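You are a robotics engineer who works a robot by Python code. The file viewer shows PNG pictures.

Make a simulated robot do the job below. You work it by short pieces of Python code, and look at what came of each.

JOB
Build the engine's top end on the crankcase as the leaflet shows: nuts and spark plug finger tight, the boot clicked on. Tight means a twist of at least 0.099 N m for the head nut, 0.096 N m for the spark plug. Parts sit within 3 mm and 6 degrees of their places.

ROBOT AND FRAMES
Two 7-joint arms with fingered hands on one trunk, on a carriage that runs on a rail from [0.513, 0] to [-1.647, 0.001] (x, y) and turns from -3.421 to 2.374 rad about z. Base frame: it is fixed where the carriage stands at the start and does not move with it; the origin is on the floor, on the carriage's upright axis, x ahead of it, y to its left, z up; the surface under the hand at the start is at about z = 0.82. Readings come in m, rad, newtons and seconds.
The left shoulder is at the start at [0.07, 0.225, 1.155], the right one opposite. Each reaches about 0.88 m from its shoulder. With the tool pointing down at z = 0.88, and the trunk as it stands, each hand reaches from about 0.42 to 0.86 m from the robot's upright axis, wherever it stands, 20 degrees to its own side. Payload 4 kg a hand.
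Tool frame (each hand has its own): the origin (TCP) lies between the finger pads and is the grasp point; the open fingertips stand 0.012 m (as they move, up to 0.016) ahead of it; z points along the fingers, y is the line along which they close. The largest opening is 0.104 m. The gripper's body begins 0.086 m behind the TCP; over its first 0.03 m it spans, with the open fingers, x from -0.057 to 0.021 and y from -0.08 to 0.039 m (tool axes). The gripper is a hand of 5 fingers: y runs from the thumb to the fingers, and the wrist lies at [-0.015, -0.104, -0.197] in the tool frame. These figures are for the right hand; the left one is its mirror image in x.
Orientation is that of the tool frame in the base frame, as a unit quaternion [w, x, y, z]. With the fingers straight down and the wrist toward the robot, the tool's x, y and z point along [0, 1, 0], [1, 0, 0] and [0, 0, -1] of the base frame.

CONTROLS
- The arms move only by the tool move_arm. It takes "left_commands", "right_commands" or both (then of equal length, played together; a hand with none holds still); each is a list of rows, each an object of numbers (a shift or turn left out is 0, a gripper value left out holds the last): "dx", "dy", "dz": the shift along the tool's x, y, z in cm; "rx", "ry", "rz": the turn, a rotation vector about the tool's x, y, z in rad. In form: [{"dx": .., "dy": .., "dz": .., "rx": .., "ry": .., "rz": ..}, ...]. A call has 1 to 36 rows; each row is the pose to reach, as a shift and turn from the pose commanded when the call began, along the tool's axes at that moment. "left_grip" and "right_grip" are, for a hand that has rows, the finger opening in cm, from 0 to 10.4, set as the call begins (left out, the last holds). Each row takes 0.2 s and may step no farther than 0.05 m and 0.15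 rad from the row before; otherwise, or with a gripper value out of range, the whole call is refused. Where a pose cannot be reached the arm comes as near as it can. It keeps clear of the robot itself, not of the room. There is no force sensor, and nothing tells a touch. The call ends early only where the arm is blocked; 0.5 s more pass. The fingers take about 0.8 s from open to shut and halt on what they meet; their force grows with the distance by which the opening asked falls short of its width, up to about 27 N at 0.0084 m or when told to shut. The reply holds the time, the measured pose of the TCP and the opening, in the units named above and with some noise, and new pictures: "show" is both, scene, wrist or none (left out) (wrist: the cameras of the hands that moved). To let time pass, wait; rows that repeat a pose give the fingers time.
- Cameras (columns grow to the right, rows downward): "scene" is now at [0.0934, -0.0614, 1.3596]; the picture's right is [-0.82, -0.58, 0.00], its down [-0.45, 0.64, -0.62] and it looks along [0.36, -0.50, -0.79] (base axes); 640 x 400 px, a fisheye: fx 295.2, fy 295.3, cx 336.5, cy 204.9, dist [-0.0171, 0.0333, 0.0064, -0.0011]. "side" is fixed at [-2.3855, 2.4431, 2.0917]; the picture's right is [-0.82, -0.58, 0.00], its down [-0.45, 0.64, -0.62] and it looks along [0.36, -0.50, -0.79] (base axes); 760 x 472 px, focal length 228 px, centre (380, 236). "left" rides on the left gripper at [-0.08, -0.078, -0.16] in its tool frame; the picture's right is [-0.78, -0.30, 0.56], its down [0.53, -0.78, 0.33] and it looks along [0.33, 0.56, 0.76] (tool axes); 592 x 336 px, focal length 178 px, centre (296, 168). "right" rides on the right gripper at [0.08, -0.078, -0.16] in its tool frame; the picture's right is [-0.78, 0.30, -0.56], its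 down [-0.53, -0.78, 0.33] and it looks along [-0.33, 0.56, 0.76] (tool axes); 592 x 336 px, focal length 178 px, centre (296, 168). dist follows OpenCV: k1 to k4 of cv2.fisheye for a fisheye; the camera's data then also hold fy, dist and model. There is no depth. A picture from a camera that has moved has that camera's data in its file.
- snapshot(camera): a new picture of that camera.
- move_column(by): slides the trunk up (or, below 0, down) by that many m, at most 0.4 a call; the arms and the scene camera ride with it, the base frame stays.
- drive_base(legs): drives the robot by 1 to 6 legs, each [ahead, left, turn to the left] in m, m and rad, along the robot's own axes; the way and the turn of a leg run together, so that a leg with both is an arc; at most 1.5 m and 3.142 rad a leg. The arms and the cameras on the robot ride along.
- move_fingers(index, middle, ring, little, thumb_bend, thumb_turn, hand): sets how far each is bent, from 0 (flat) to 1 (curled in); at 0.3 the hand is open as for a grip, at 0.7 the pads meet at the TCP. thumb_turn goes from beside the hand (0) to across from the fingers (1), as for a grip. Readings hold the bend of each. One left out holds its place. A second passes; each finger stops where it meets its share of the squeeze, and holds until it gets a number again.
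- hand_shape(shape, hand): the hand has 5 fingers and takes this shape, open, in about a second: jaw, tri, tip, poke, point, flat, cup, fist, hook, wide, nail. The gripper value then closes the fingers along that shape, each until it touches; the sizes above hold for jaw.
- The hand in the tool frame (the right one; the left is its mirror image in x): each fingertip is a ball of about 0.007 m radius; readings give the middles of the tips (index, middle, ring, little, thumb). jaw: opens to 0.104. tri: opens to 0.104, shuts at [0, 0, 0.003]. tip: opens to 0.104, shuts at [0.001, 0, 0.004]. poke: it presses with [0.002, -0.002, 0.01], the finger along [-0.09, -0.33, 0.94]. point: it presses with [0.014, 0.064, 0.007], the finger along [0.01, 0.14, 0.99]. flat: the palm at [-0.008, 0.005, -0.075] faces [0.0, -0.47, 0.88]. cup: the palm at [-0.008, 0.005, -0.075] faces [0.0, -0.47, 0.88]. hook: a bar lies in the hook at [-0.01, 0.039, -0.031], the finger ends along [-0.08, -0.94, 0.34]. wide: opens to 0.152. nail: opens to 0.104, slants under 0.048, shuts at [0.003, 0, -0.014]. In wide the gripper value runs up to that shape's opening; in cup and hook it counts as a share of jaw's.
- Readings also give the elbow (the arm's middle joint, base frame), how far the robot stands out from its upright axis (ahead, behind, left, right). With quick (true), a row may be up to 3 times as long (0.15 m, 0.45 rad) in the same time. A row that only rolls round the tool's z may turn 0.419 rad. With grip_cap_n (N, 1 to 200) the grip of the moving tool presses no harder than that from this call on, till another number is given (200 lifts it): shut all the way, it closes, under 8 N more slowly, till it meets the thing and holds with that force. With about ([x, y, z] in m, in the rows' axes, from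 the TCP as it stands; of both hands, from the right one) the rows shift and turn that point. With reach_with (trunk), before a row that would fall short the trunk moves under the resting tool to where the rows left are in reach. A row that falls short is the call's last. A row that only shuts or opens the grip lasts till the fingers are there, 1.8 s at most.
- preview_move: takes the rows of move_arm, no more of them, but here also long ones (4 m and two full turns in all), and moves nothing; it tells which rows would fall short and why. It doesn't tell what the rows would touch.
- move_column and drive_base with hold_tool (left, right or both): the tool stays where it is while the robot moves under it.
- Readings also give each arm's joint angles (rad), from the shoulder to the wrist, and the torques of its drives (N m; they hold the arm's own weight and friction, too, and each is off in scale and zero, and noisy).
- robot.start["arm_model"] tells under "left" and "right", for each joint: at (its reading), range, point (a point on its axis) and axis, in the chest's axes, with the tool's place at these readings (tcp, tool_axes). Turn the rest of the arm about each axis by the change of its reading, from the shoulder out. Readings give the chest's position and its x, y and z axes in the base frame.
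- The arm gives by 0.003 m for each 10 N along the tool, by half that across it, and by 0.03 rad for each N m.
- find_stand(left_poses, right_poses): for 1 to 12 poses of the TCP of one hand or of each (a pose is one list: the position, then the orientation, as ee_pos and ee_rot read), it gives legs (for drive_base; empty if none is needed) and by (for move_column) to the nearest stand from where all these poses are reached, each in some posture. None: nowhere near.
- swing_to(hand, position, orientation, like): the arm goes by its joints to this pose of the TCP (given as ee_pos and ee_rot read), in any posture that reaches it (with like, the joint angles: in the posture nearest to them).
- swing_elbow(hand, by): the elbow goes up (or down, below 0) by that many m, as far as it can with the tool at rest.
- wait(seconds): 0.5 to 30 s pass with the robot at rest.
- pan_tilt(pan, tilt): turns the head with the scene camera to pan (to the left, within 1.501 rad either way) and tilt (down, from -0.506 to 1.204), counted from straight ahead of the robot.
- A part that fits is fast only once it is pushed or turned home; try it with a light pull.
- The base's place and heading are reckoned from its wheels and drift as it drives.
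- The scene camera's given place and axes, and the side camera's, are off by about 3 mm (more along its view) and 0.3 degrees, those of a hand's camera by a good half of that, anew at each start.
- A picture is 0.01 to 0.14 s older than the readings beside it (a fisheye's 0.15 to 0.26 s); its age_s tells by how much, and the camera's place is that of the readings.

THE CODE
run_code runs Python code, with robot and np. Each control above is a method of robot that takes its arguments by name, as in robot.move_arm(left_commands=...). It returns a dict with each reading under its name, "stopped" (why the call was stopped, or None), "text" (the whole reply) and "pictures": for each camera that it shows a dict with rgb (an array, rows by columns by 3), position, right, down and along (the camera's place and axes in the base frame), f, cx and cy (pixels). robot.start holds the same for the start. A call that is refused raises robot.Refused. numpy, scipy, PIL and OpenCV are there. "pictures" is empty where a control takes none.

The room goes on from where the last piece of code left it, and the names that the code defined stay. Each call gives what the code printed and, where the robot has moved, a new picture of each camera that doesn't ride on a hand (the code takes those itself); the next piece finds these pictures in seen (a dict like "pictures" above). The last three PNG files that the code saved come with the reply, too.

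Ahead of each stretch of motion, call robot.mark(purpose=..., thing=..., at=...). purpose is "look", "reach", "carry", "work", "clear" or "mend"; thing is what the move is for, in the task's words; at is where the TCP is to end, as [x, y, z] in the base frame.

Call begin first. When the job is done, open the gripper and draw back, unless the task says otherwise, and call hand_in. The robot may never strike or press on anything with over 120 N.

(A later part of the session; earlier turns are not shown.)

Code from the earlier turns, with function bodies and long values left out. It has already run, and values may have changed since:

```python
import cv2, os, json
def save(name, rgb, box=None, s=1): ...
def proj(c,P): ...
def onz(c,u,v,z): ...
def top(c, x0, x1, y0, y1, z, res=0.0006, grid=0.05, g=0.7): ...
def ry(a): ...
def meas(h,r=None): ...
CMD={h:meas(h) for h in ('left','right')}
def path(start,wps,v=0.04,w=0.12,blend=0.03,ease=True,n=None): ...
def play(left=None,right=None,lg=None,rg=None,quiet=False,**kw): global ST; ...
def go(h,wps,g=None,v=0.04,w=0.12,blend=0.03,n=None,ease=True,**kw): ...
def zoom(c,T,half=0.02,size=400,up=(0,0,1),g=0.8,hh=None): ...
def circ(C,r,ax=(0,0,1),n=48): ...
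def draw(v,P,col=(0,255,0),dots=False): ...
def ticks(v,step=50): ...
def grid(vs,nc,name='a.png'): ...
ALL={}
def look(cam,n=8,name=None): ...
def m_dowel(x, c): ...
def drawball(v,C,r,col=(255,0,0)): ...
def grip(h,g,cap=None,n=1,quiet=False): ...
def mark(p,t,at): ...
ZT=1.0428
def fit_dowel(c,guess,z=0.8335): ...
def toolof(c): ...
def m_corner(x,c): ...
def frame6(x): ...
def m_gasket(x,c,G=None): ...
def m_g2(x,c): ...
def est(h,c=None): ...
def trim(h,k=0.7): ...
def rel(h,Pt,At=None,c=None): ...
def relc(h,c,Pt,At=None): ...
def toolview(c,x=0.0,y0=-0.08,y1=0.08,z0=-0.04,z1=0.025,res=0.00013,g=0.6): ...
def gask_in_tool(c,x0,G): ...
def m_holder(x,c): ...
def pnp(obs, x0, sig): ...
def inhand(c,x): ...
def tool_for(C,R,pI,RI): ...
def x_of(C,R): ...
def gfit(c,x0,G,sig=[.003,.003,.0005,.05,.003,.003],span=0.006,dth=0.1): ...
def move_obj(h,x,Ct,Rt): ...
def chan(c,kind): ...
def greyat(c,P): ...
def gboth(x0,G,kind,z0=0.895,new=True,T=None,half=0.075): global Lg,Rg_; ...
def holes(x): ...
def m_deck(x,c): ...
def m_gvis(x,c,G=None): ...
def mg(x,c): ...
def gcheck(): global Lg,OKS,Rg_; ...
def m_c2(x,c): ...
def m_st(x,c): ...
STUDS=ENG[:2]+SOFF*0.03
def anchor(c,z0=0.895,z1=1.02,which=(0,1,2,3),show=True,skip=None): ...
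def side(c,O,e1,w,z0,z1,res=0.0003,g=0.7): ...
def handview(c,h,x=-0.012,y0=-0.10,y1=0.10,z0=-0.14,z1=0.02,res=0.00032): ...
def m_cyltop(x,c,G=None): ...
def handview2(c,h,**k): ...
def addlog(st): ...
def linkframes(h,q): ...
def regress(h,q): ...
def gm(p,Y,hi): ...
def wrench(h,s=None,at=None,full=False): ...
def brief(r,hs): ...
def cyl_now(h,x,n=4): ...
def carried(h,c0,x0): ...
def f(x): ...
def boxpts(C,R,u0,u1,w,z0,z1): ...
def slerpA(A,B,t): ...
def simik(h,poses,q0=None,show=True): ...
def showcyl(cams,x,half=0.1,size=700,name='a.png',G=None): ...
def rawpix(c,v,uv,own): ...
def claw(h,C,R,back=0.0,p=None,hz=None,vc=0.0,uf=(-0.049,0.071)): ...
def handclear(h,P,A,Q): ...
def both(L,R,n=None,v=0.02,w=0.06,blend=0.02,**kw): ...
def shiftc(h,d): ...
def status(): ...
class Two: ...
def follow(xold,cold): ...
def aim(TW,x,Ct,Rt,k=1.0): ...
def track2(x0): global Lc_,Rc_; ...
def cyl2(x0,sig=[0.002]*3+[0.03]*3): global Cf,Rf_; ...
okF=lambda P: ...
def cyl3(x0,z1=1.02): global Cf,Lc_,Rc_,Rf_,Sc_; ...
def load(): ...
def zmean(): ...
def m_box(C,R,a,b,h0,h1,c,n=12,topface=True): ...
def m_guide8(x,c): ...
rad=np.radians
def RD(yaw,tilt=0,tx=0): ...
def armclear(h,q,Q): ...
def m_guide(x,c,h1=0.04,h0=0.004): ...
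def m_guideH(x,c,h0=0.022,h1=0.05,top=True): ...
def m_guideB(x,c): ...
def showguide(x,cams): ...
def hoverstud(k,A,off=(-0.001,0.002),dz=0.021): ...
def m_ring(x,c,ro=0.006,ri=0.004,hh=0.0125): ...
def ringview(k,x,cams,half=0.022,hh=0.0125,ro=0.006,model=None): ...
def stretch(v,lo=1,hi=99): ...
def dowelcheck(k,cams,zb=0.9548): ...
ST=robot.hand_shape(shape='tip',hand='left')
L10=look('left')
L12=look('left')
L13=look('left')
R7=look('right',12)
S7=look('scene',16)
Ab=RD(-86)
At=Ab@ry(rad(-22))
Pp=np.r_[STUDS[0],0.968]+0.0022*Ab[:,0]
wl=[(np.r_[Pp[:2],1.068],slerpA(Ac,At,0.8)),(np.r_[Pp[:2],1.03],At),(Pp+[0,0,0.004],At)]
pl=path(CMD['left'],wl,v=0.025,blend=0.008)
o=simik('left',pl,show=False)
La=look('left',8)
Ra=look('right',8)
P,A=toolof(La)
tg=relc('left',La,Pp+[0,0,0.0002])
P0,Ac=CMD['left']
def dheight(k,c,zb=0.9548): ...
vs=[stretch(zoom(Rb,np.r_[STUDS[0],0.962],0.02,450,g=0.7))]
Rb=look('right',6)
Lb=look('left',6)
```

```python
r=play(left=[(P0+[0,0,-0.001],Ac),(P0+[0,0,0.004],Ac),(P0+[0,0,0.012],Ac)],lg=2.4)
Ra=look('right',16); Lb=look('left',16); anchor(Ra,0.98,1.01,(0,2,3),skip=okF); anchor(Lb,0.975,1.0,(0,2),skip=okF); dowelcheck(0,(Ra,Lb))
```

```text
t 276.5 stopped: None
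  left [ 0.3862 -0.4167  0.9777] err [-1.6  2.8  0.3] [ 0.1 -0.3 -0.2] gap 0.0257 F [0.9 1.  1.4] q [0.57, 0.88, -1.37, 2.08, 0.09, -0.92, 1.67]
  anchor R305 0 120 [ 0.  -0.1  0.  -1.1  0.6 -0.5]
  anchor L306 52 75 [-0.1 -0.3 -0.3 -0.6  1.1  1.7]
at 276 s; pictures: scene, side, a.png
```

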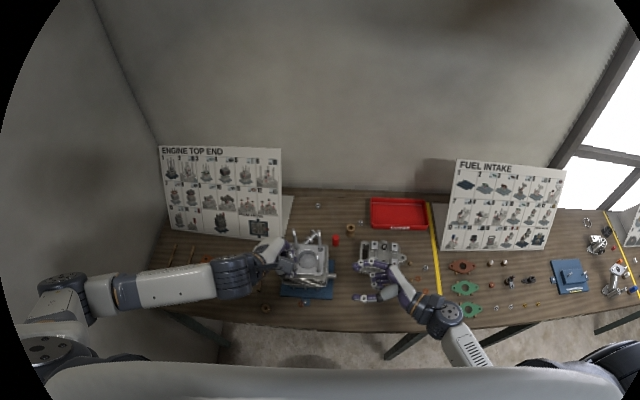

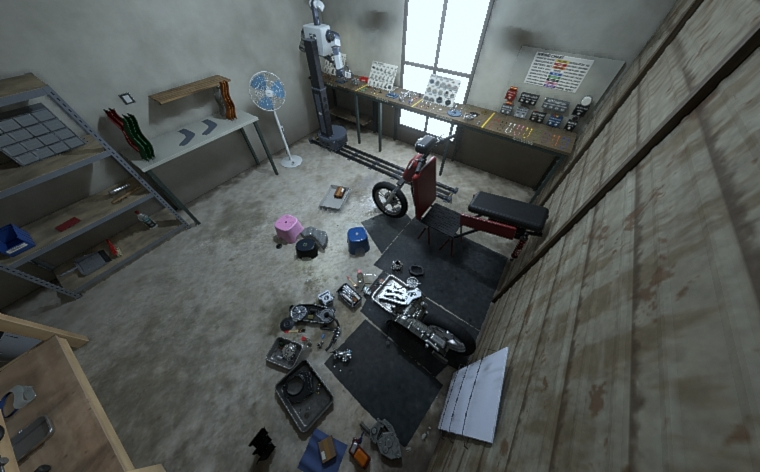

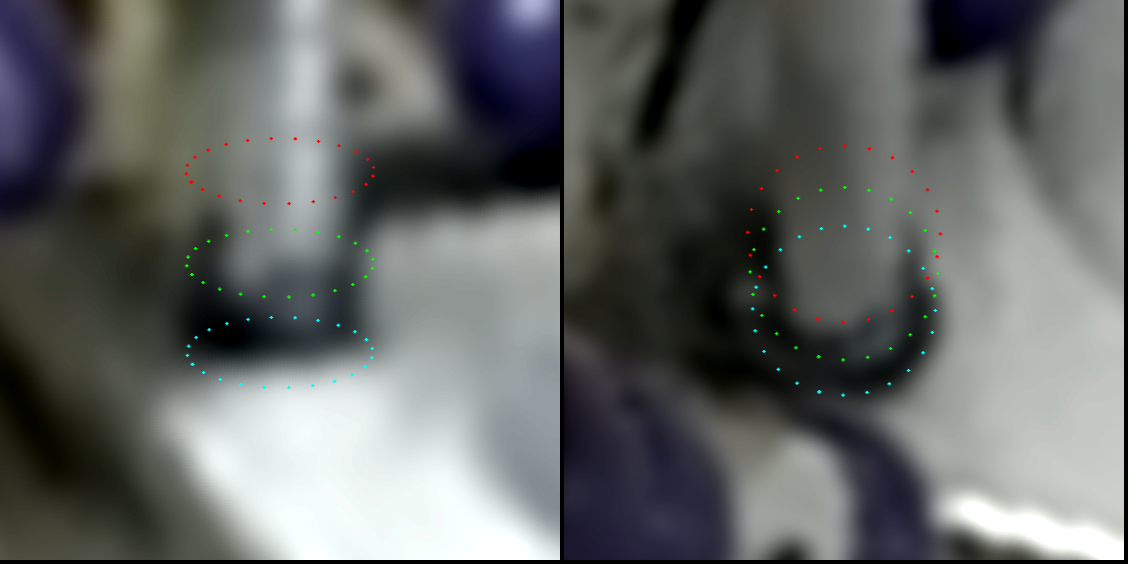

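```python
ims=[]
for z in (0.824,0.826,0.828):
    row=[np.array(top(c,0.80,0.85,-0.36,-0.31,z,res=0.00014,grid=0.01,g=0.5)) for c in (L10,L12,L13,ALL['S236'])]
    ims.append(np.concatenate(row,1))
save('a.png',np.concatenate(ims,0)); print([c['position'] for c in (L10,L12,L13)])
```

```text
[array([ 0.7203, -0.2532,  1.0824]), array([ 0.7333, -0.2414,  1.0135]), array([ 0.7098, -0.2482,  0.9857])]
at 276 s; pictures: a.png
```

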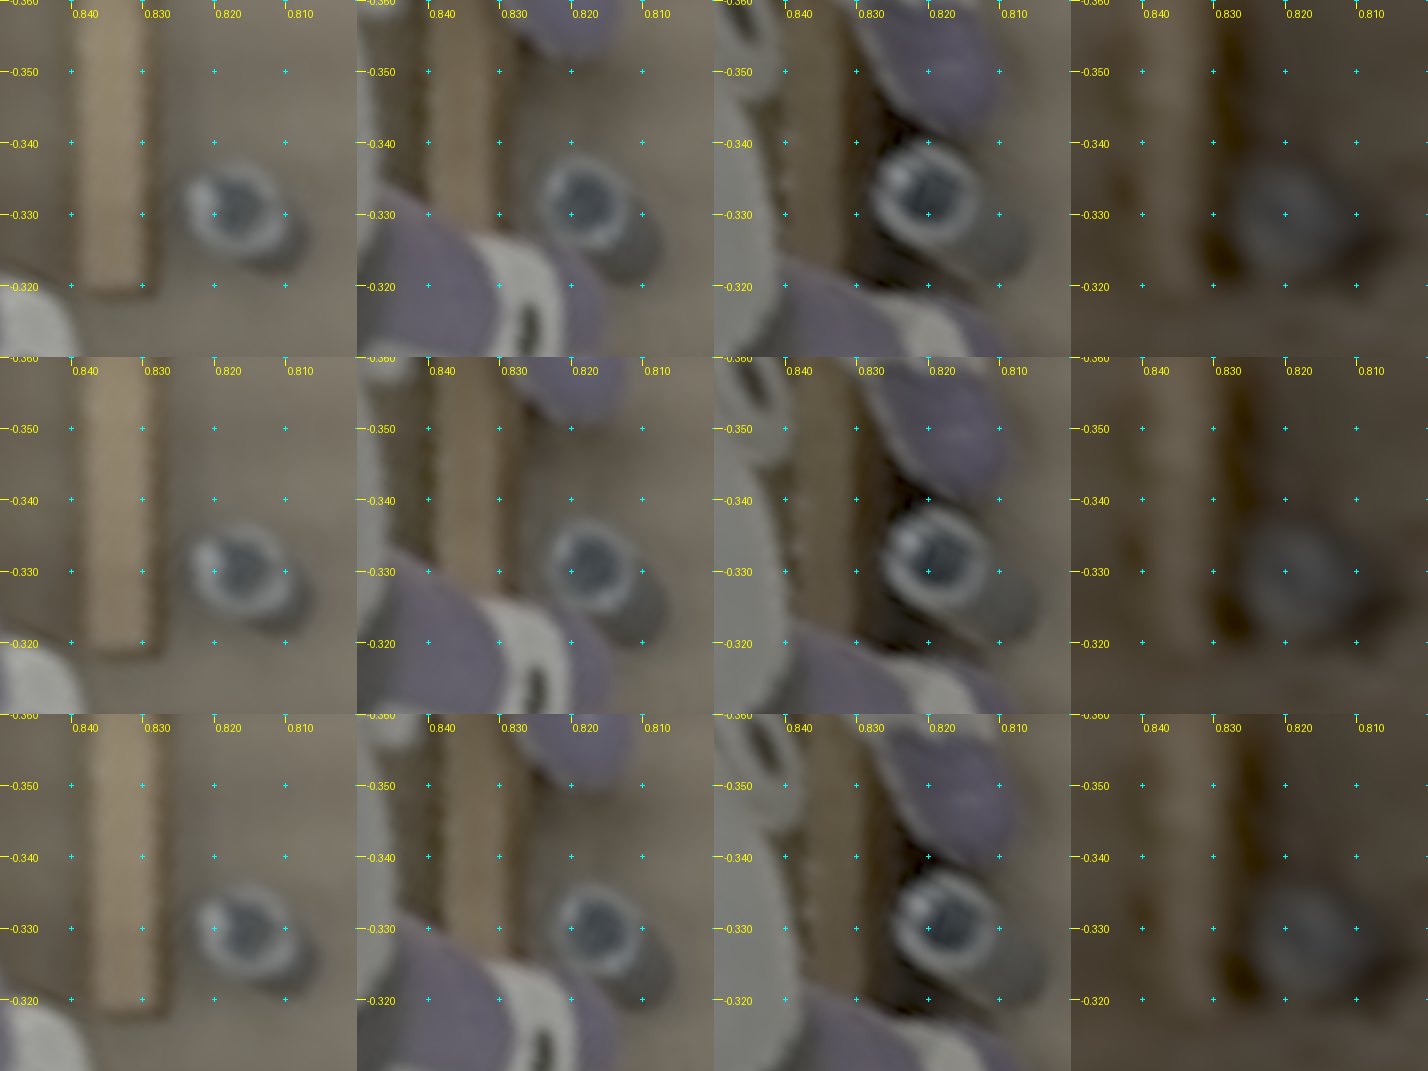

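```python
P0,Ac=CMD['left']; An=RD(-90,-7)
mark('mend','dowel',[0.822,-0.328,0.82])
wl=[(P0+[0.003,0,0.025],Ac),(P0+[0.05,0.01,0.05],Ac),(np.array([0.49,-0.385,1.03]),slerpA(Ac,An,0.75))]
r=go('left',wl,v=0.035,blend=0.02)
ST=robot.hand_shape(shape='nail',hand='left'); print(ST['left_fingertips'])
r=go('left',[(np.array([0.52,-0.38,1.02]),RD(-90))],g=2.2,n=4); print(ST['left_fingertips'],ST['left_bend'])
Ln_=look('left',12); Rn_=look('right',12)
save('a.png',toolview(Ln_,x=0.0,y0=-0.06,y1=0.06,z0=-0.07,z1=0.02,res=0.00013)); save('b.png',handview(Rn_,'left',x=-0.003,y0=-0.07,y1=0.07,z0=-0.09,z1=0.02,res=0.00018))
P,A=toolof(Ln_); v=zoom(Ln_,P-0.014*A[:,2],0.04,700,g=0.6)
for t in np.array(ST['left_fingertips'])[[0,4]]: drawball(v,P+A@t,0.007)
grid([v],1,'c.png')
```

```text
t 278.3 stopped: None
  left [ 0.4886 -0.3836  1.0315] err [-1.4  1.4  1.5] [-0.  -0.  -0.2] gap 0.0256 F [ 0.2 -0.1 -0.2] q [0.68, 1.1, -1.41, 2.34, 0.19, -1.24, 1.42]
[[0.0, 0.057, 0.003], [0.0091, -0.0042, -0.0462], [0.0252, -0.0071, -0.0553], [0.0371, -0.0075, -0.0622], [-0.0001, -0.0577, 0.0017]]
t 280.4 stopped: None
  left [ 0.5206 -0.3785  1.0194] err [ 0.6  1.5 -0.6] [ 0.2  0.2 -0.2] gap 0.0352 F [0.1 0.1 0.2] q [0.65, 1.2, -1.41, 2.32, 0.18, -1.1, 1.4]
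[[-0.0014, 0.0221, -0.0133], [0.0091, -0.0042, -0.0462], [0.0252, -0.0071, -0.0553], [0.0371, -0.0075, -0.0622], [-0.0021, -0.0228, -0.0146]] [0.7, 0.93, 0.95, 0.96, 0.43, 1.0]
R308 cam in tool [-0.426 -0.068 -0.062] 0.0352
at 281 s; pictures: scene, side, a.png, b.png, c.png
```

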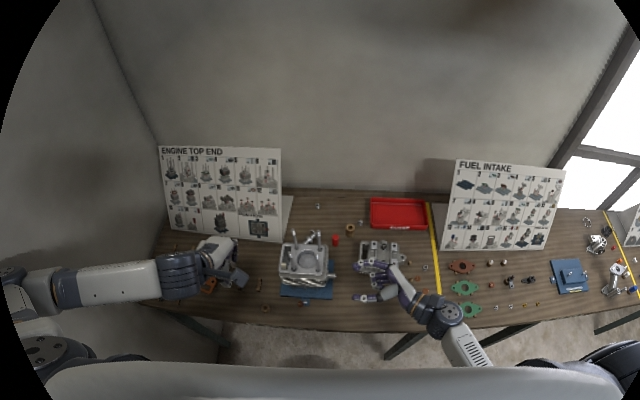

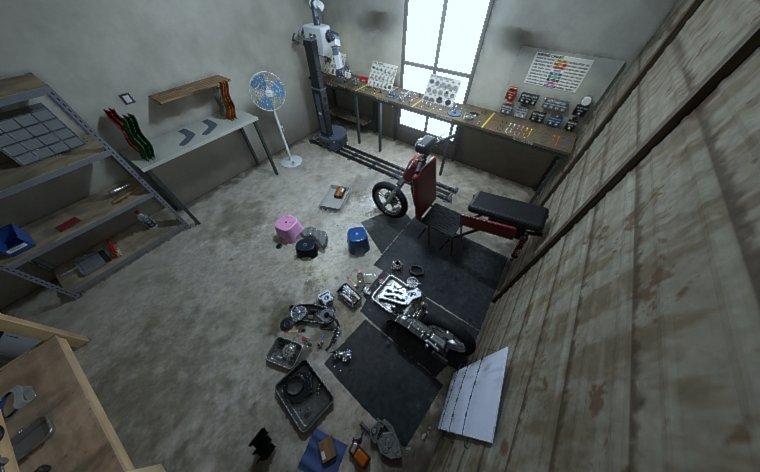

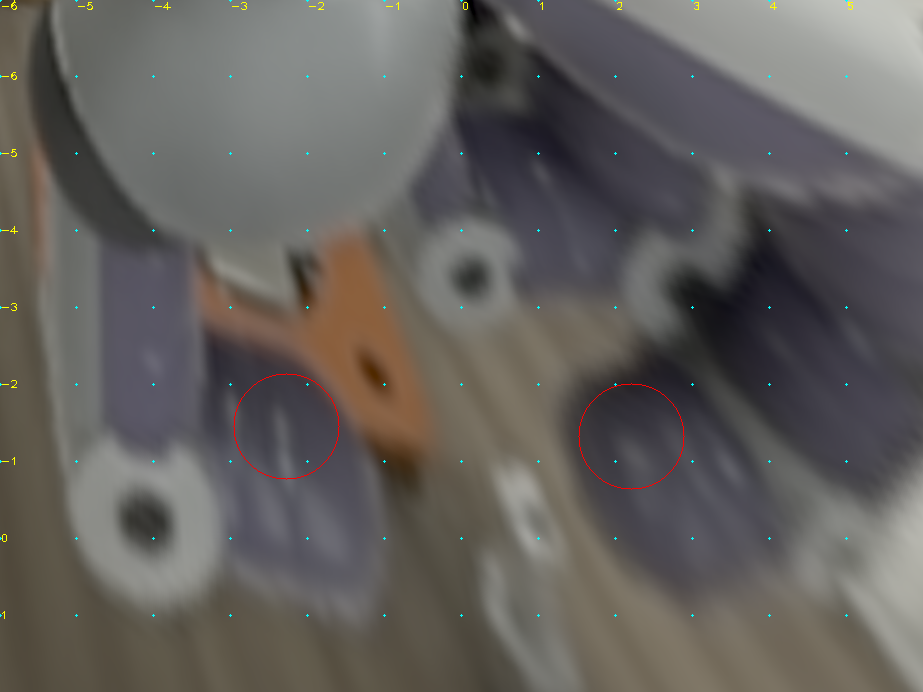

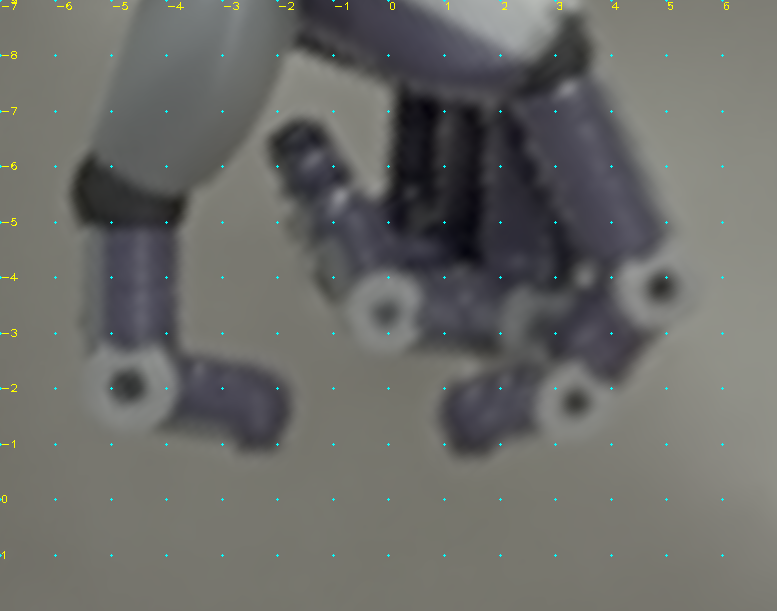

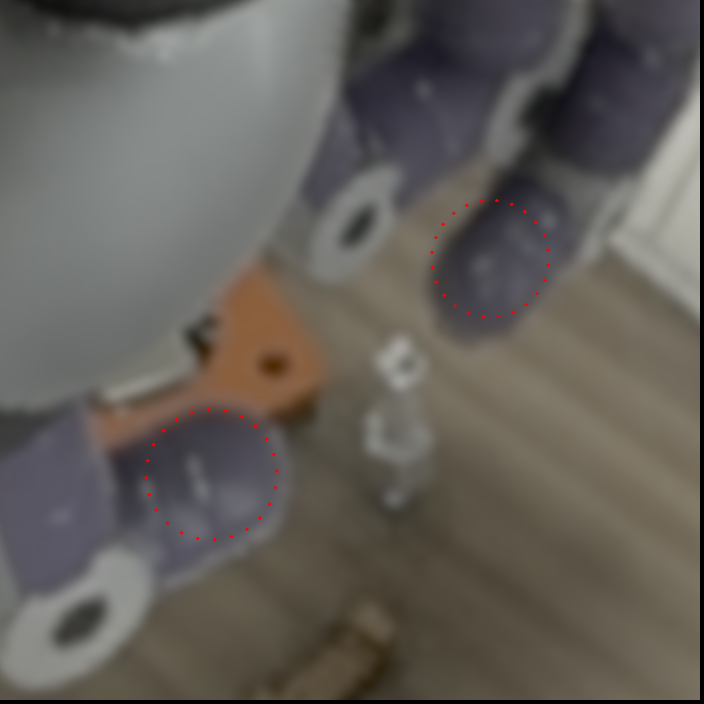

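```python
A4=RD(-88,-7); D4=np.array([0.8215,-0.3278,0.8335])
wl=[(np.array([0.72,-0.35,0.98]),A4),(D4+[-0.003,0,0.07],A4)]
pl=path(CMD['left'],wl,v=0.045,blend=0.02); o=simik('left',pl+[(D4,A4)],show=False); print(o[-2:],np.abs(o[:,6]).max())
r=play(left=pl)
ST=robot.hand_shape(shape='tip',hand='left')
r=go('left',[(D4+[-0.003,0,0.022],A4)],g=2.2,n=4)
L14=look('left',12); P,A=toolof(L14)
v=zoom(L14,D4,0.03,700,g=0.55); ticks(v); grid([v],1,'a.png'); top(L14,0.80,0.85,-0.355,-0.305,0.827,res=0.0001,grid=0.01,g=0.5).save('b.png')
```

```text
[[ 0.4191  1.4833 -1.4947  1.6521 -0.55   -0.3073  2.0319  0.8339 -0.0698  1.3811]
 [ 0.3158  1.2952 -1.444   1.409  -0.8358 -0.2962  2.2939  0.8193 -0.0859  1.3205]] 2.2938655085065935
t 283.3 stopped: None
  left [ 0.8153 -0.3282  0.9072] err [-3.2 -0.4  3.7] [ 0.3  0.1 -0.5] gap 0.0222 F [-0.1  0.6  2.2] q [0.37, 1.49, -1.43, 1.67, -0.5, -0.3, 1.97]
t 285.6 stopped: None
  left [ 0.8186 -0.3268  0.8566] err [0.1 1.  1.1] [ 0.1  0.1 -0.4] gap 0.0266 F [ 0.  -0.2  0.5] q [0.35, 1.35, -1.47, 1.5, -0.73, -0.3, 2.19]
at 286 s; pictures: scene, side, a.png, b.png
```

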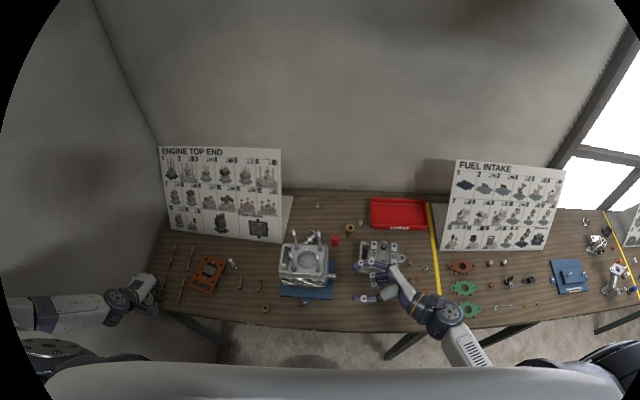

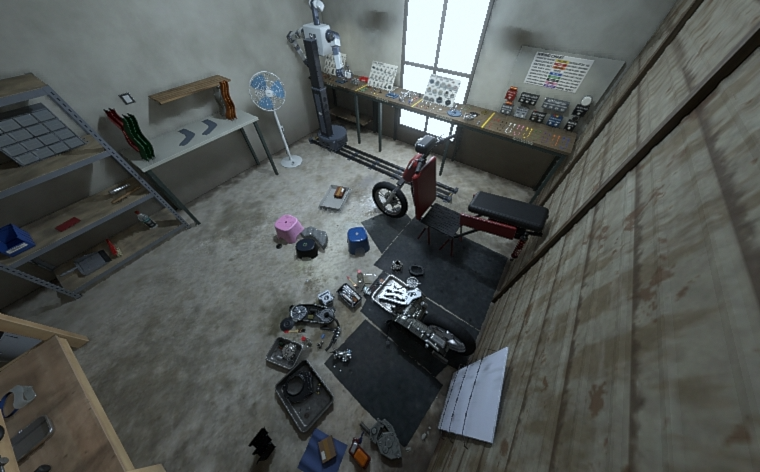

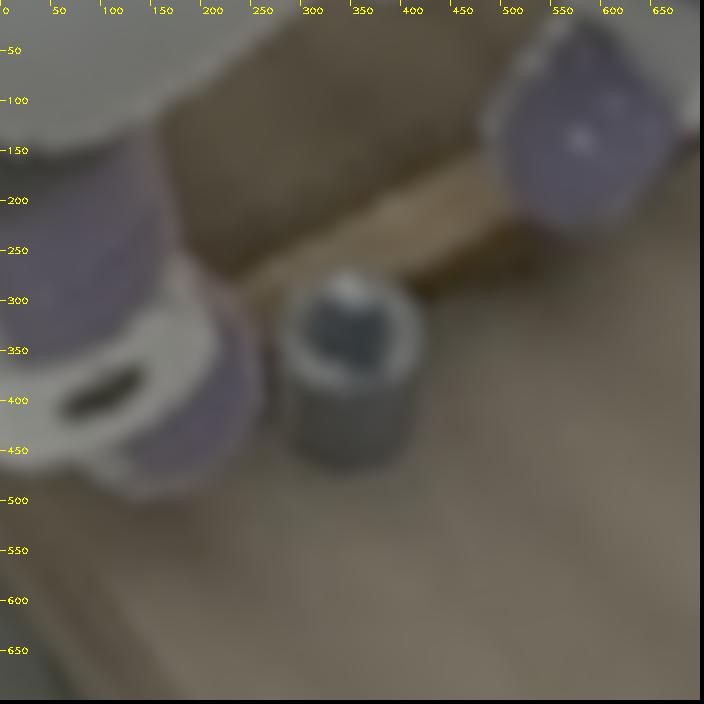

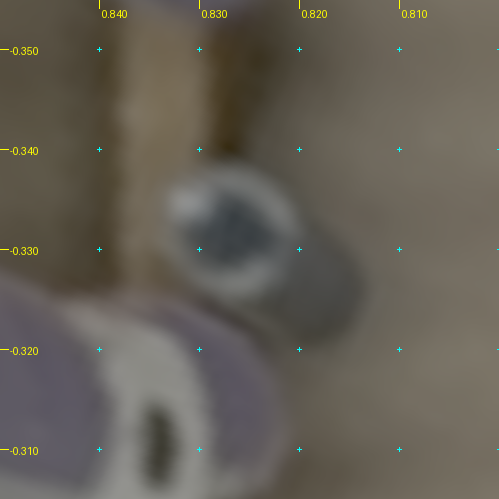

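```python
d4=fit_dowel(L14,onz(v,348,333,0.8335)); print(d4)
Pd=np.r_[d4[:2],0.8342]+[-0.0008,0,0]
r=go('left',[relc('left',L14,Pd)],n=3)
L15=look('left',8); da=fit_dowel(L15,d4); P,A=toolof(L15); e=A.T@(da[:3]-[0,0,0.003]-P)*1000; print('dowel in tool',e,ST['left_fingertips'])
v=zoom(L15,P,0.03,600,g=0.55); draw(v,m_dowel(da,L15)[0],dots=True)
for t in np.array(ST['left_fingertips'])[[0,4]]: drawball(v,P+A@t,0.007)
grid([v],1,'a.png')
```

```text
fit [('L309', 50, 0.18)]
[ 0.823  -0.3288  0.8335  0.006   0.0039  0.0127]
t 286.8 stopped: None
  left [ 0.8219 -0.3286  0.8332] err [-2.1  0.5 -0. ] [ 0.1  0.1 -0.4] gap 0.0212 F [-0.1 -0.8 -0.7] q [0.3, 1.29, -1.42, 1.4, -0.84, -0.28, 2.28]
  fit [('L310', 34, 0.3)]
dowel in tool [-0.5241 -0.0102  3.4106] [[-0.0011, 0.0181, 0.0037], [0.0077, -0.0042, -0.047], [0.0252, -0.0071, -0.0553], [0.0371, -0.0075, -0.0622], [-0.0004, -0.0187, 0.0037]]
at 287 s; pictures: scene, side, a.png
```

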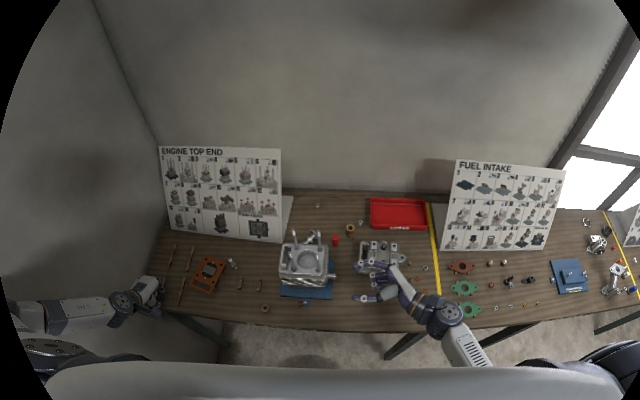

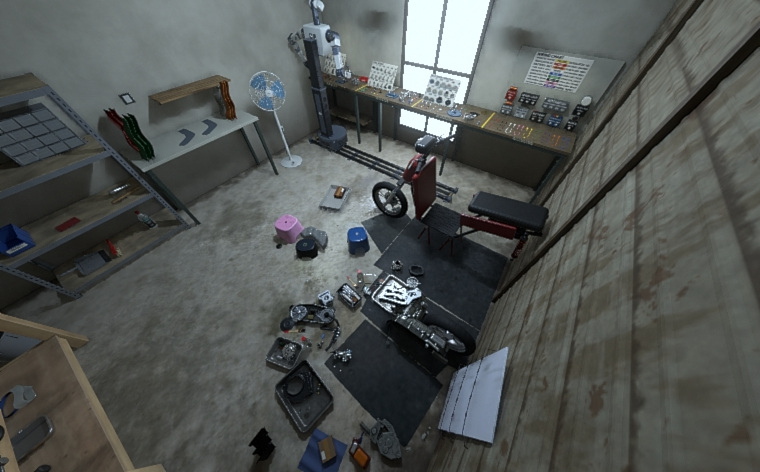

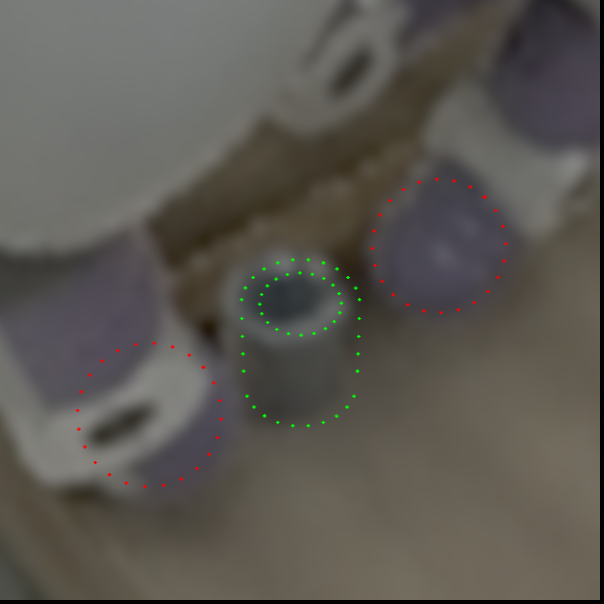

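```python
P0,Ac=CMD['left']; P0=P0+[0,0.0008,0]
r=play(left=[(P0,Ac)],lg=0.85,grip_cap_n=1.5); print(ST['left_fingertips'])
r=play(left=[(P0+[-0.008,0,0.0005],Ac),(P0+[-0.019,0,0.0005],Ac),(P0+[-0.026,0,0.0005],Ac)]); print(ST['left_fingertips'])
r=grip('left',2.6,6)
L16=look('left',8); P,A=toolof(L16)
v=zoom(L16,P,0.045,700,g=0.55); ticks(v); grid([v],1,'a.png')
```

```text
t 288.2 stopped: None
  left [ 0.8227 -0.3278  0.8347] err [-1.3  0.5  1.5] [ 0.2  0.1 -0.5] gap 0.0089 F [0.8 0.6 1.3] q [0.3, 1.29, -1.42, 1.4, -0.84, -0.28, 2.28]
[[-0.0005, 0.0101, 0.0037], [0.0089, -0.0035, -0.0501], [0.0249, -0.0074, -0.0575], [0.0355, -0.0076, -0.0638], [-0.0006, -0.0127, 0.0027]]
t 289.4 stopped: None
  left [ 0.7971 -0.3291  0.8347] err [-0.9 -0.8  1. ] [ 0.1  0.1 -0.4] gap 0.0082 F [ 0.1 -0.8 -0.7] q [0.34, 1.29, -1.47, 1.47, -0.69, -0.35, 2.14]
[[-0.0015, 0.0111, 0.004], [0.0087, -0.0037, -0.0482], [0.0245, -0.007, -0.056], [0.0369, -0.0084, -0.0622], [-0.0002, -0.0116, 0.0027]]
t 290.1 stopped: None
  left [ 0.797  -0.3292  0.8347] err [-1.  -0.9  1. ] [ 0.1  0.1 -0.4] gap 0.0249 F [0.1 0.1 0.4] q [0.34, 1.29, -1.47, 1.47, -0.69, -0.35, 2.14]
   tips [[0.0003, 0.0187, 0.0047], [0.0087, -0.0033, -0.0468], [0.0245, -0.007, -0.056], [0.0369, -0.0084, -0.0622], [0.0004, -0.0209, 0.0032]]
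at 290 s; pictures: scene, side, a.png
```

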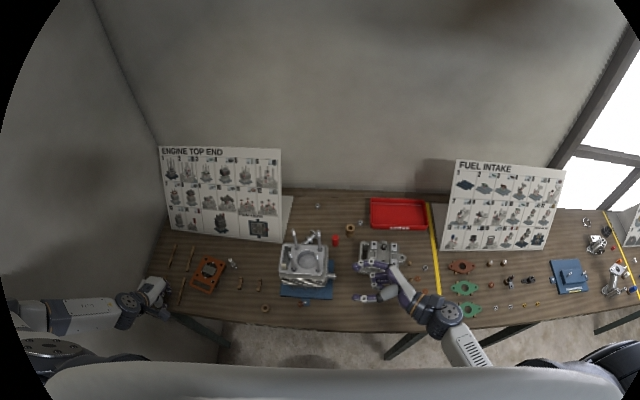

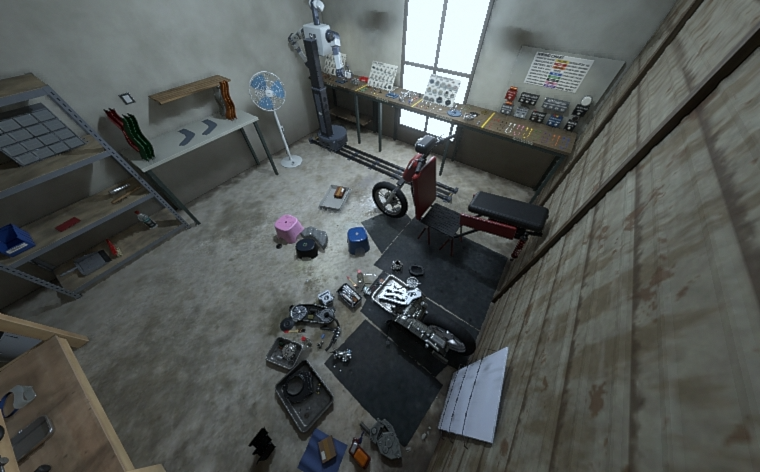

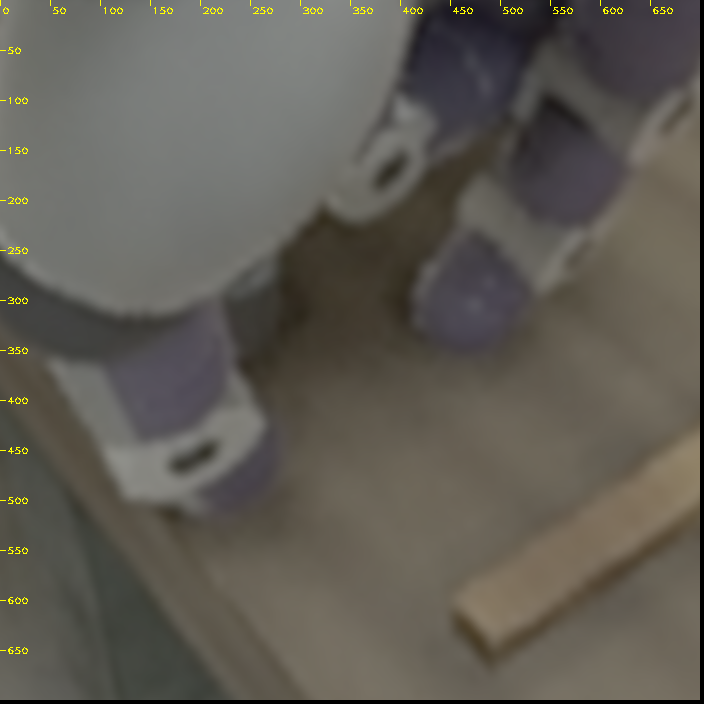

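```python
S8=look('scene',16)
print(onz(v,232,258,0.8335), onz(v,245,330,0.821))
a=np.array(top(L16,0.79,0.85,-0.355,-0.295,0.821,res=0.0001,grid=0.01,g=0.45)); b=np.array(top(S8,0.79,0.85,-0.355,-0.295,0.827,res=0.0001,grid=0.01,g=0.45)); save('a.png',np.concatenate([a,b],1))
```

```text
[ 0.8203 -0.3257  0.8335] [ 0.818  -0.3254  0.821 ]
at 290 s; pictures: a.png
```

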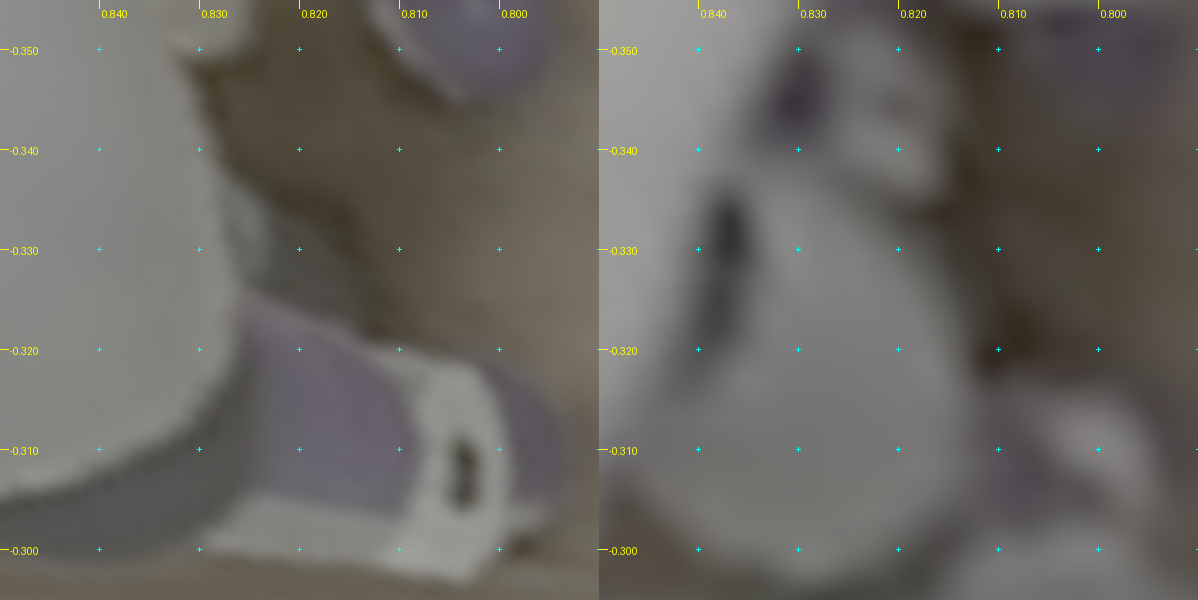

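```python
P0,Ac=CMD['left']
tg=relc('left',L16,[0.8232,-0.3245,0.8338])
r=go('left',[tg],n=3)
L17=look('left',8); P,A=toolof(L17)
def fit_dowel2(c,guess,z=0.8335,span=0.004):
    best=None
    for dx in np.arange(-span,span+1e-6,0.001):
        for dy in np.arange(-span,span+1e-6,0.001):
            C=np.array([guess[0]+dx,guess[1]+dy,z]); g=cv2.cvtColor(np.asarray(c['rgb'],np.float32),cv2.COLOR_RGB2GRAY)
            val=lambda rr:cv2.remap(g,*[proj(c,circ(C,rr,n=16))[None,:,i].astype(np.float32) for i in (0,1)],cv2.INTER_LINEAR)[0]
            s=np.median(val(0.005))-val(0.0022).mean()
            if best is None or s>best[0]: best=(s,C)
    return fit_dowel(c,best[1],z)
da=fit_dowel2(L17,[0.8195,-0.3245]); print(da,'dowel in tool',A.T@(da[:3]-[0,0,0.003]-P)*1000)
v=zoom(L17,P,0.03,600,g=0.55); draw(v,m_dowel(da,L17)[0],dots=True)
for t in np.array(ST['left_fingertips'])[[0,4]]: drawball(v,P+A@t,0.007)
grid([v],1,'a.png')
```

```text
t 291.2 stopped: None
  left [ 0.8226 -0.322   0.8361] err [-0.9  2.2  2.1] [ 0.1  0.1 -0.4] gap 0.0254 F [ 0.3 -0.1 -0.4] q [0.31, 1.31, -1.45, 1.42, -0.86, -0.3, 2.32]
  fit [('L313', 48, 0.12)]
[ 0.8189 -0.3257  0.8335  0.006   0.0039  0.0126] dowel in tool [-2.9578  3.5321  3.5915]
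at 291 s; pictures: scene, side, a.png
```

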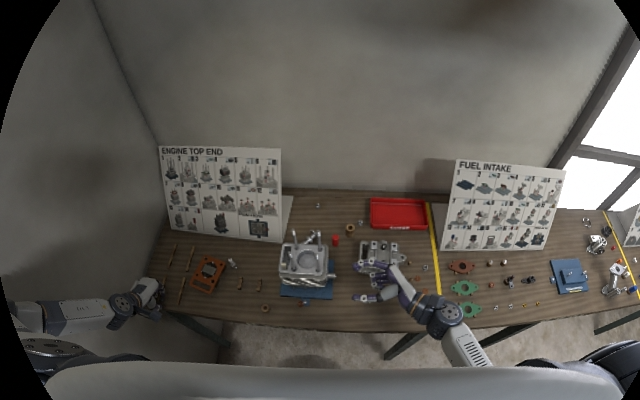

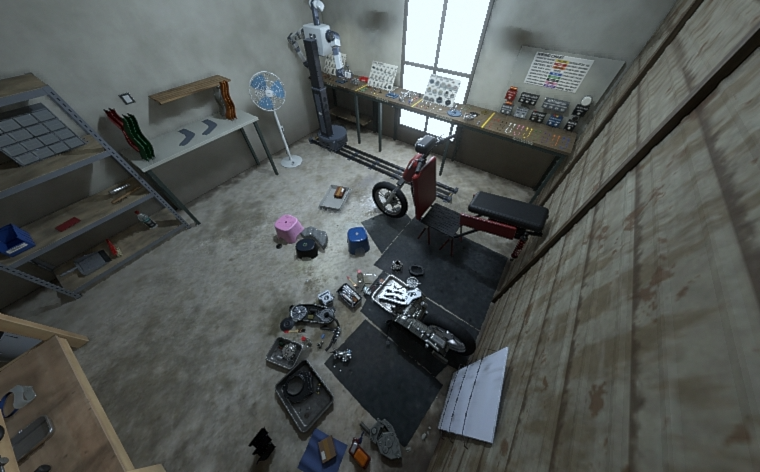

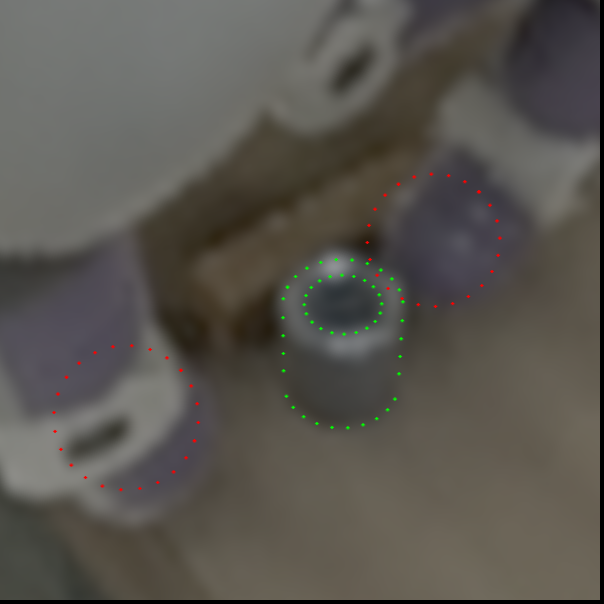

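```python
P0,Ac=CMD['left']; P0=P0+[0.001,-0.002,-0.001]
r=play(left=[(P0,Ac)],quiet=True)
r=grip('left',0.2,3)
r=play(left=[(P0+[-0.004,0,0],Ac),(P0+[-0.010,-0.001,0],Ac),(P0+[-0.015,-0.002,0],Ac)]); print(ST['left_fingertips'])
L18=look('left',8); P,A=toolof(L18)
v=zoom(L18,P,0.04,600,g=0.55); ticks(v); grid([v],1,'a.png')
```

```text
t 293.0 stopped: None
  left [ 0.8237 -0.3252  0.8342] err [-0.8  1.   1.2] [ 0.1  0.1 -0.4] gap 0.0043 F [ 0.1  0.1 -0.5] q [0.32, 1.3, -1.45, 1.41, -0.86, -0.29, 2.31]
   tips [[-0.0009, 0.0103, 0.005], [0.009, -0.003, -0.0502], [0.0251, -0.0068, -0.059], [0.0359, -0.008, -0.0652], [-0.0008, -0.0107, 0.0032]]
t 294.2 stopped: None
  left [ 0.8077 -0.3275  0.8336] err [-1.8  0.7  0.6] [ 0.1  0.1 -0.4] gap 0.003 F [-0.4 -0.2 -1.6] q [0.34, 1.29, -1.48, 1.44, -0.76, -0.32, 2.22]
[[-0.001, 0.0099, 0.0047], [0.0091, -0.0028, -0.0524], [0.0251, -0.0078, -0.0598], [0.0365, -0.0071, -0.066], [-0.0008, -0.0107, 0.0032]]
at 294 s; pictures: scene, side, a.png
```

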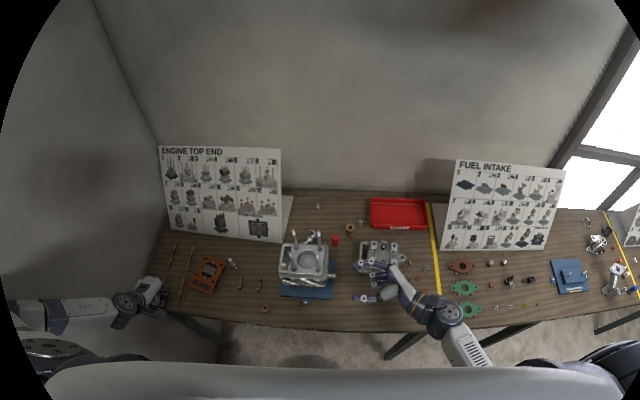

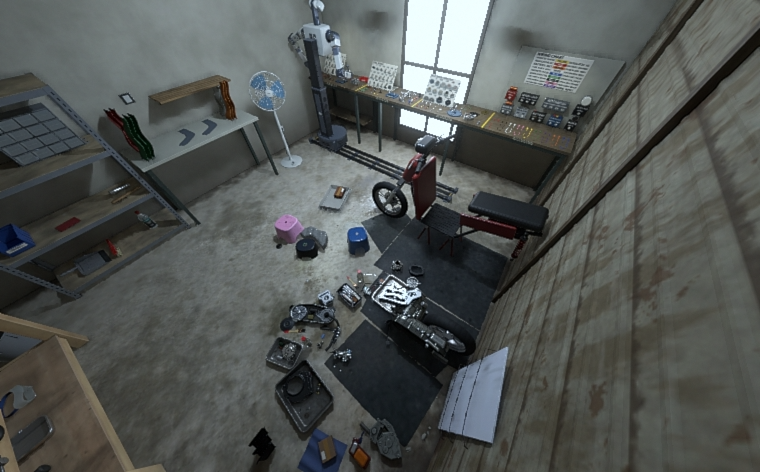

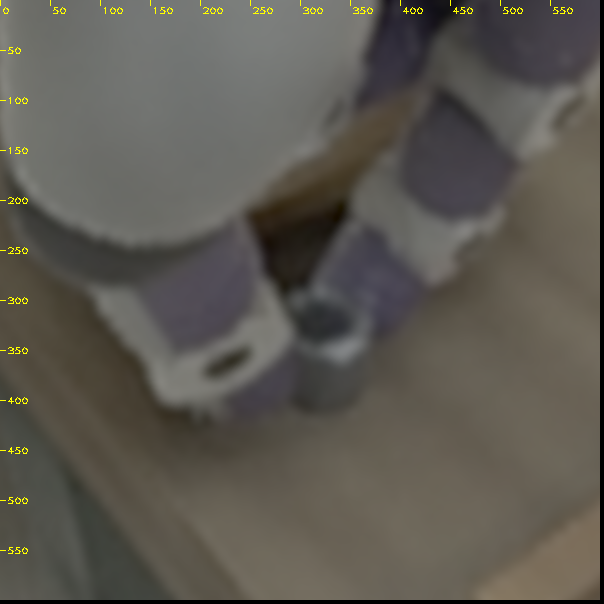

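```python
da=fit_dowel2(L18,onz(v,325,323,0.8335),span=0.002); print(da)
P0,Ac=CMD['left']; A4=RD(-82)
r=play(left=[(P0+[0.001,0,0],Ac),(P0+[0.001,0,0.012],Ac),(P0+[-0.002,0,0.028],slerpA(Ac,A4,0.5)),(P0+[-0.004,0,0.036],A4)],lg=2.4,grip_cap_n=6)
ST=robot.hand_shape(shape='tri',hand='left')
r=go('left',[(np.r_[da[:2],0.852]-0.002*A4[:,1],A4)],g=2.6,n=4)
L19=look('left',8); da=fit_dowel2(L19,da); P,A=toolof(L19); print(da,'dowel in tool',A.T@(da[:3]-P)*1000)
mark('reach','dowel',da[:3])
r=go('left',[relc('left',L19,np.r_[da[:2],0.8335]-0.002*A4[:,1]+0.0007*A4[:,0],A4)],n=3)
L20=look('left',8); db=fit_dowel2(L20,da); P,A=toolof(L20); print(db,'dowel in tool',A.T@(db[:3]-P)*1000)
v=zoom(L20,P,0.03,600,g=0.55); draw(v,m_dowel(db,L20)[0],dots=True); grid([v],1,'a.png')
```

```text
fit [('L314', 45, 0.2)]
[ 0.8052 -0.3269  0.8335  0.006   0.0039  0.0125]
t 295.5 stopped: None
  left [ 0.8058 -0.3272  0.8705] err [0.3 1.  1.5] [ 0.2  0.  -0.3] gap 0.027 F [0.1 0.4 1.2] q [0.33, 1.39, -1.43, 1.54, -0.7, -0.26, 2.32]
t 297.9 stopped: None
  left [ 0.8054 -0.3253  0.8535] err [ 0.4 -0.3  1.5] [ 0.2  0.  -0.3] gap 0.0291 F [0.1 0.6 1.6] q [0.29, 1.35, -1.4, 1.49, -0.79, -0.26, 2.39]
  fit [('L315', 50, 0.08)]
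[ 0.8048 -0.3288  0.8335  0.006   0.004   0.0126] dowel in tool [-0.4824  2.9485 19.3199]
t 298.9 stopped: None
  left [ 0.805  -0.3263  0.834 ] err [-0.3 -0.5  1.3] [-0.  -0.  -0.1] gap 0.0258 F [ 0.3 -0.8 -1.9] q [0.24, 1.29, -1.36, 1.42, -0.87, -0.27, 2.46]
  fit [('L316', 50, 0.1)]
[ 0.8041 -0.3274  0.8335  0.006   0.0039  0.0126] dowel in tool [-0.6282  1.3867  0.3569]
at 299 s; pictures: scene, side, a.png
```

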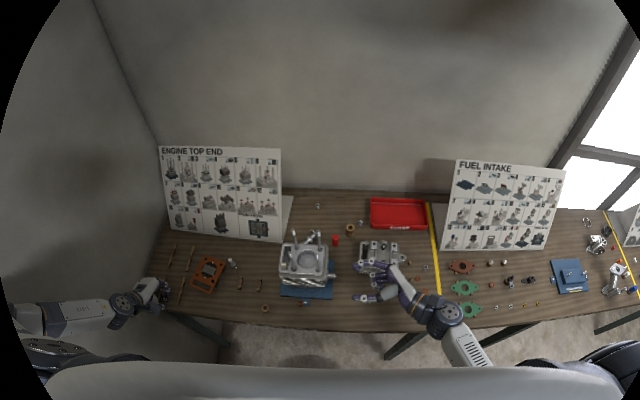

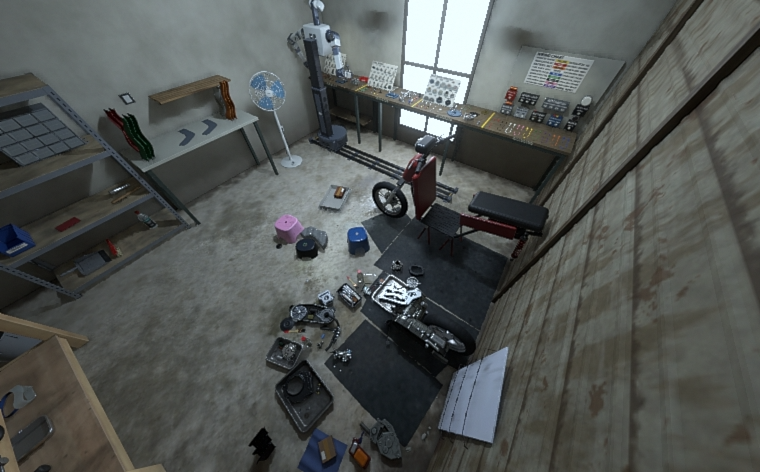

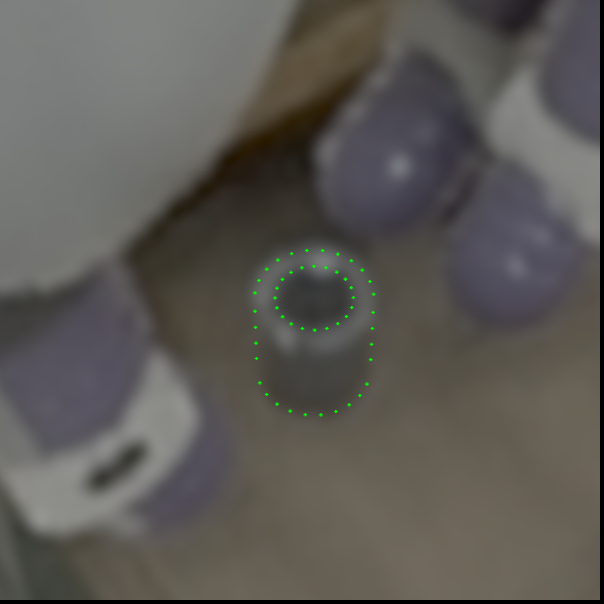

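```python
r=grip('left',0,6); t=np.array(ST['left_fingertips'])
assert t[0][1]+t[1][1]>0.012 and t[4][1]<-0.007
P0,Ac=CMD['left']; AD=RD(-95); Pt=hoverstud(3,AD,off=(-0.001,0.003))
wl=[(P0+[0,0,0.04],Ac),(np.array([0.72,-0.37,0.98]),Ac),(np.array([0.47,-0.46,1.085]),AD),(Pt+[0.02,0,0.016],AD),(Pt,AD)]
pl=path(CMD['left'],wl,v=0.04,blend=0.02); o=simik('left',pl,show=False); assert np.abs(o[:,6]).max()<2.95
mark('carry','dowel',Pt-[0,0,0.03])
r=play(left=pl); print(ST['left_fingertips'])
L7=look('left',20); R7=look('right',20)
for c in (L7,R7): anchor(c,0.98,1.02,(0,1,2,3),skip=okF)
def ringzoom(k,cams,dz=0.013,half=0.02):
    vs=[]
    for c in cams:
        v=stretch(zoom(c,np.r_[STUDS[k],ZT+dz],half,640,g=0.7),0.5,96); ticks(v,40); cv2.line(v['rgb'],(320,600),(320,640),(0,255,0),1); vs.append(v)
        print(c['cam'],'image right',v['right'].round(2),'px/mm',640/2/half/1000)
    grid(vs,len(vs),'a.png'); return vs
vs=ringzoom(3,(L7,R7))
```

```text
t 300.3 stopped: None
  left [ 0.8047 -0.3263  0.8341] err [-0.6 -0.5  1.4] [-0.  -0.  -0.1] gap 0.0032 F [ 0.  -0.7 -1.3] q [0.24, 1.29, -1.36, 1.42, -0.87, -0.27, 2.46]
   tips [[-0.0086, 0.0079, 0.0046], [0.009, 0.0062, 0.0033], [0.0255, -0.0073, -0.0571], [0.0362, -0.0078, -0.0628], [0.0001, -0.0105, 0.0028]]
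t 304.2 stopped: None
  left [ 0.3282 -0.4731  1.0642] err [0.1 3.5 0.4] [ 0.1 -0.1 -0.3] gap 0.0022 F [0.1 0.9 1.4] q [0.97, 0.55, -1.46, 2.04, 0.4, -1.46, 1.34]
[[-0.0086, 0.0079, 0.0046], [0.0089, 0.0051, 0.0041], [0.0252, -0.0044, -0.0654], [0.0364, -0.0055, -0.0699], [-0.001, -0.0102, 0.0032]]
  anchor L317 2 141 [ 1.1 -0.8 -0.8 -0.6 -0.   1.1]
  anchor R318 0 150 [-0.4 -0.5 -0.  -0.4  0.2 -2.5]
left image right [-0.78 -0.62  0.  ] px/mm 16.0
right image right [-0.59 -0.81  0.  ] px/mm 16.0
at 304 s; pictures: scene, side, a.png
```

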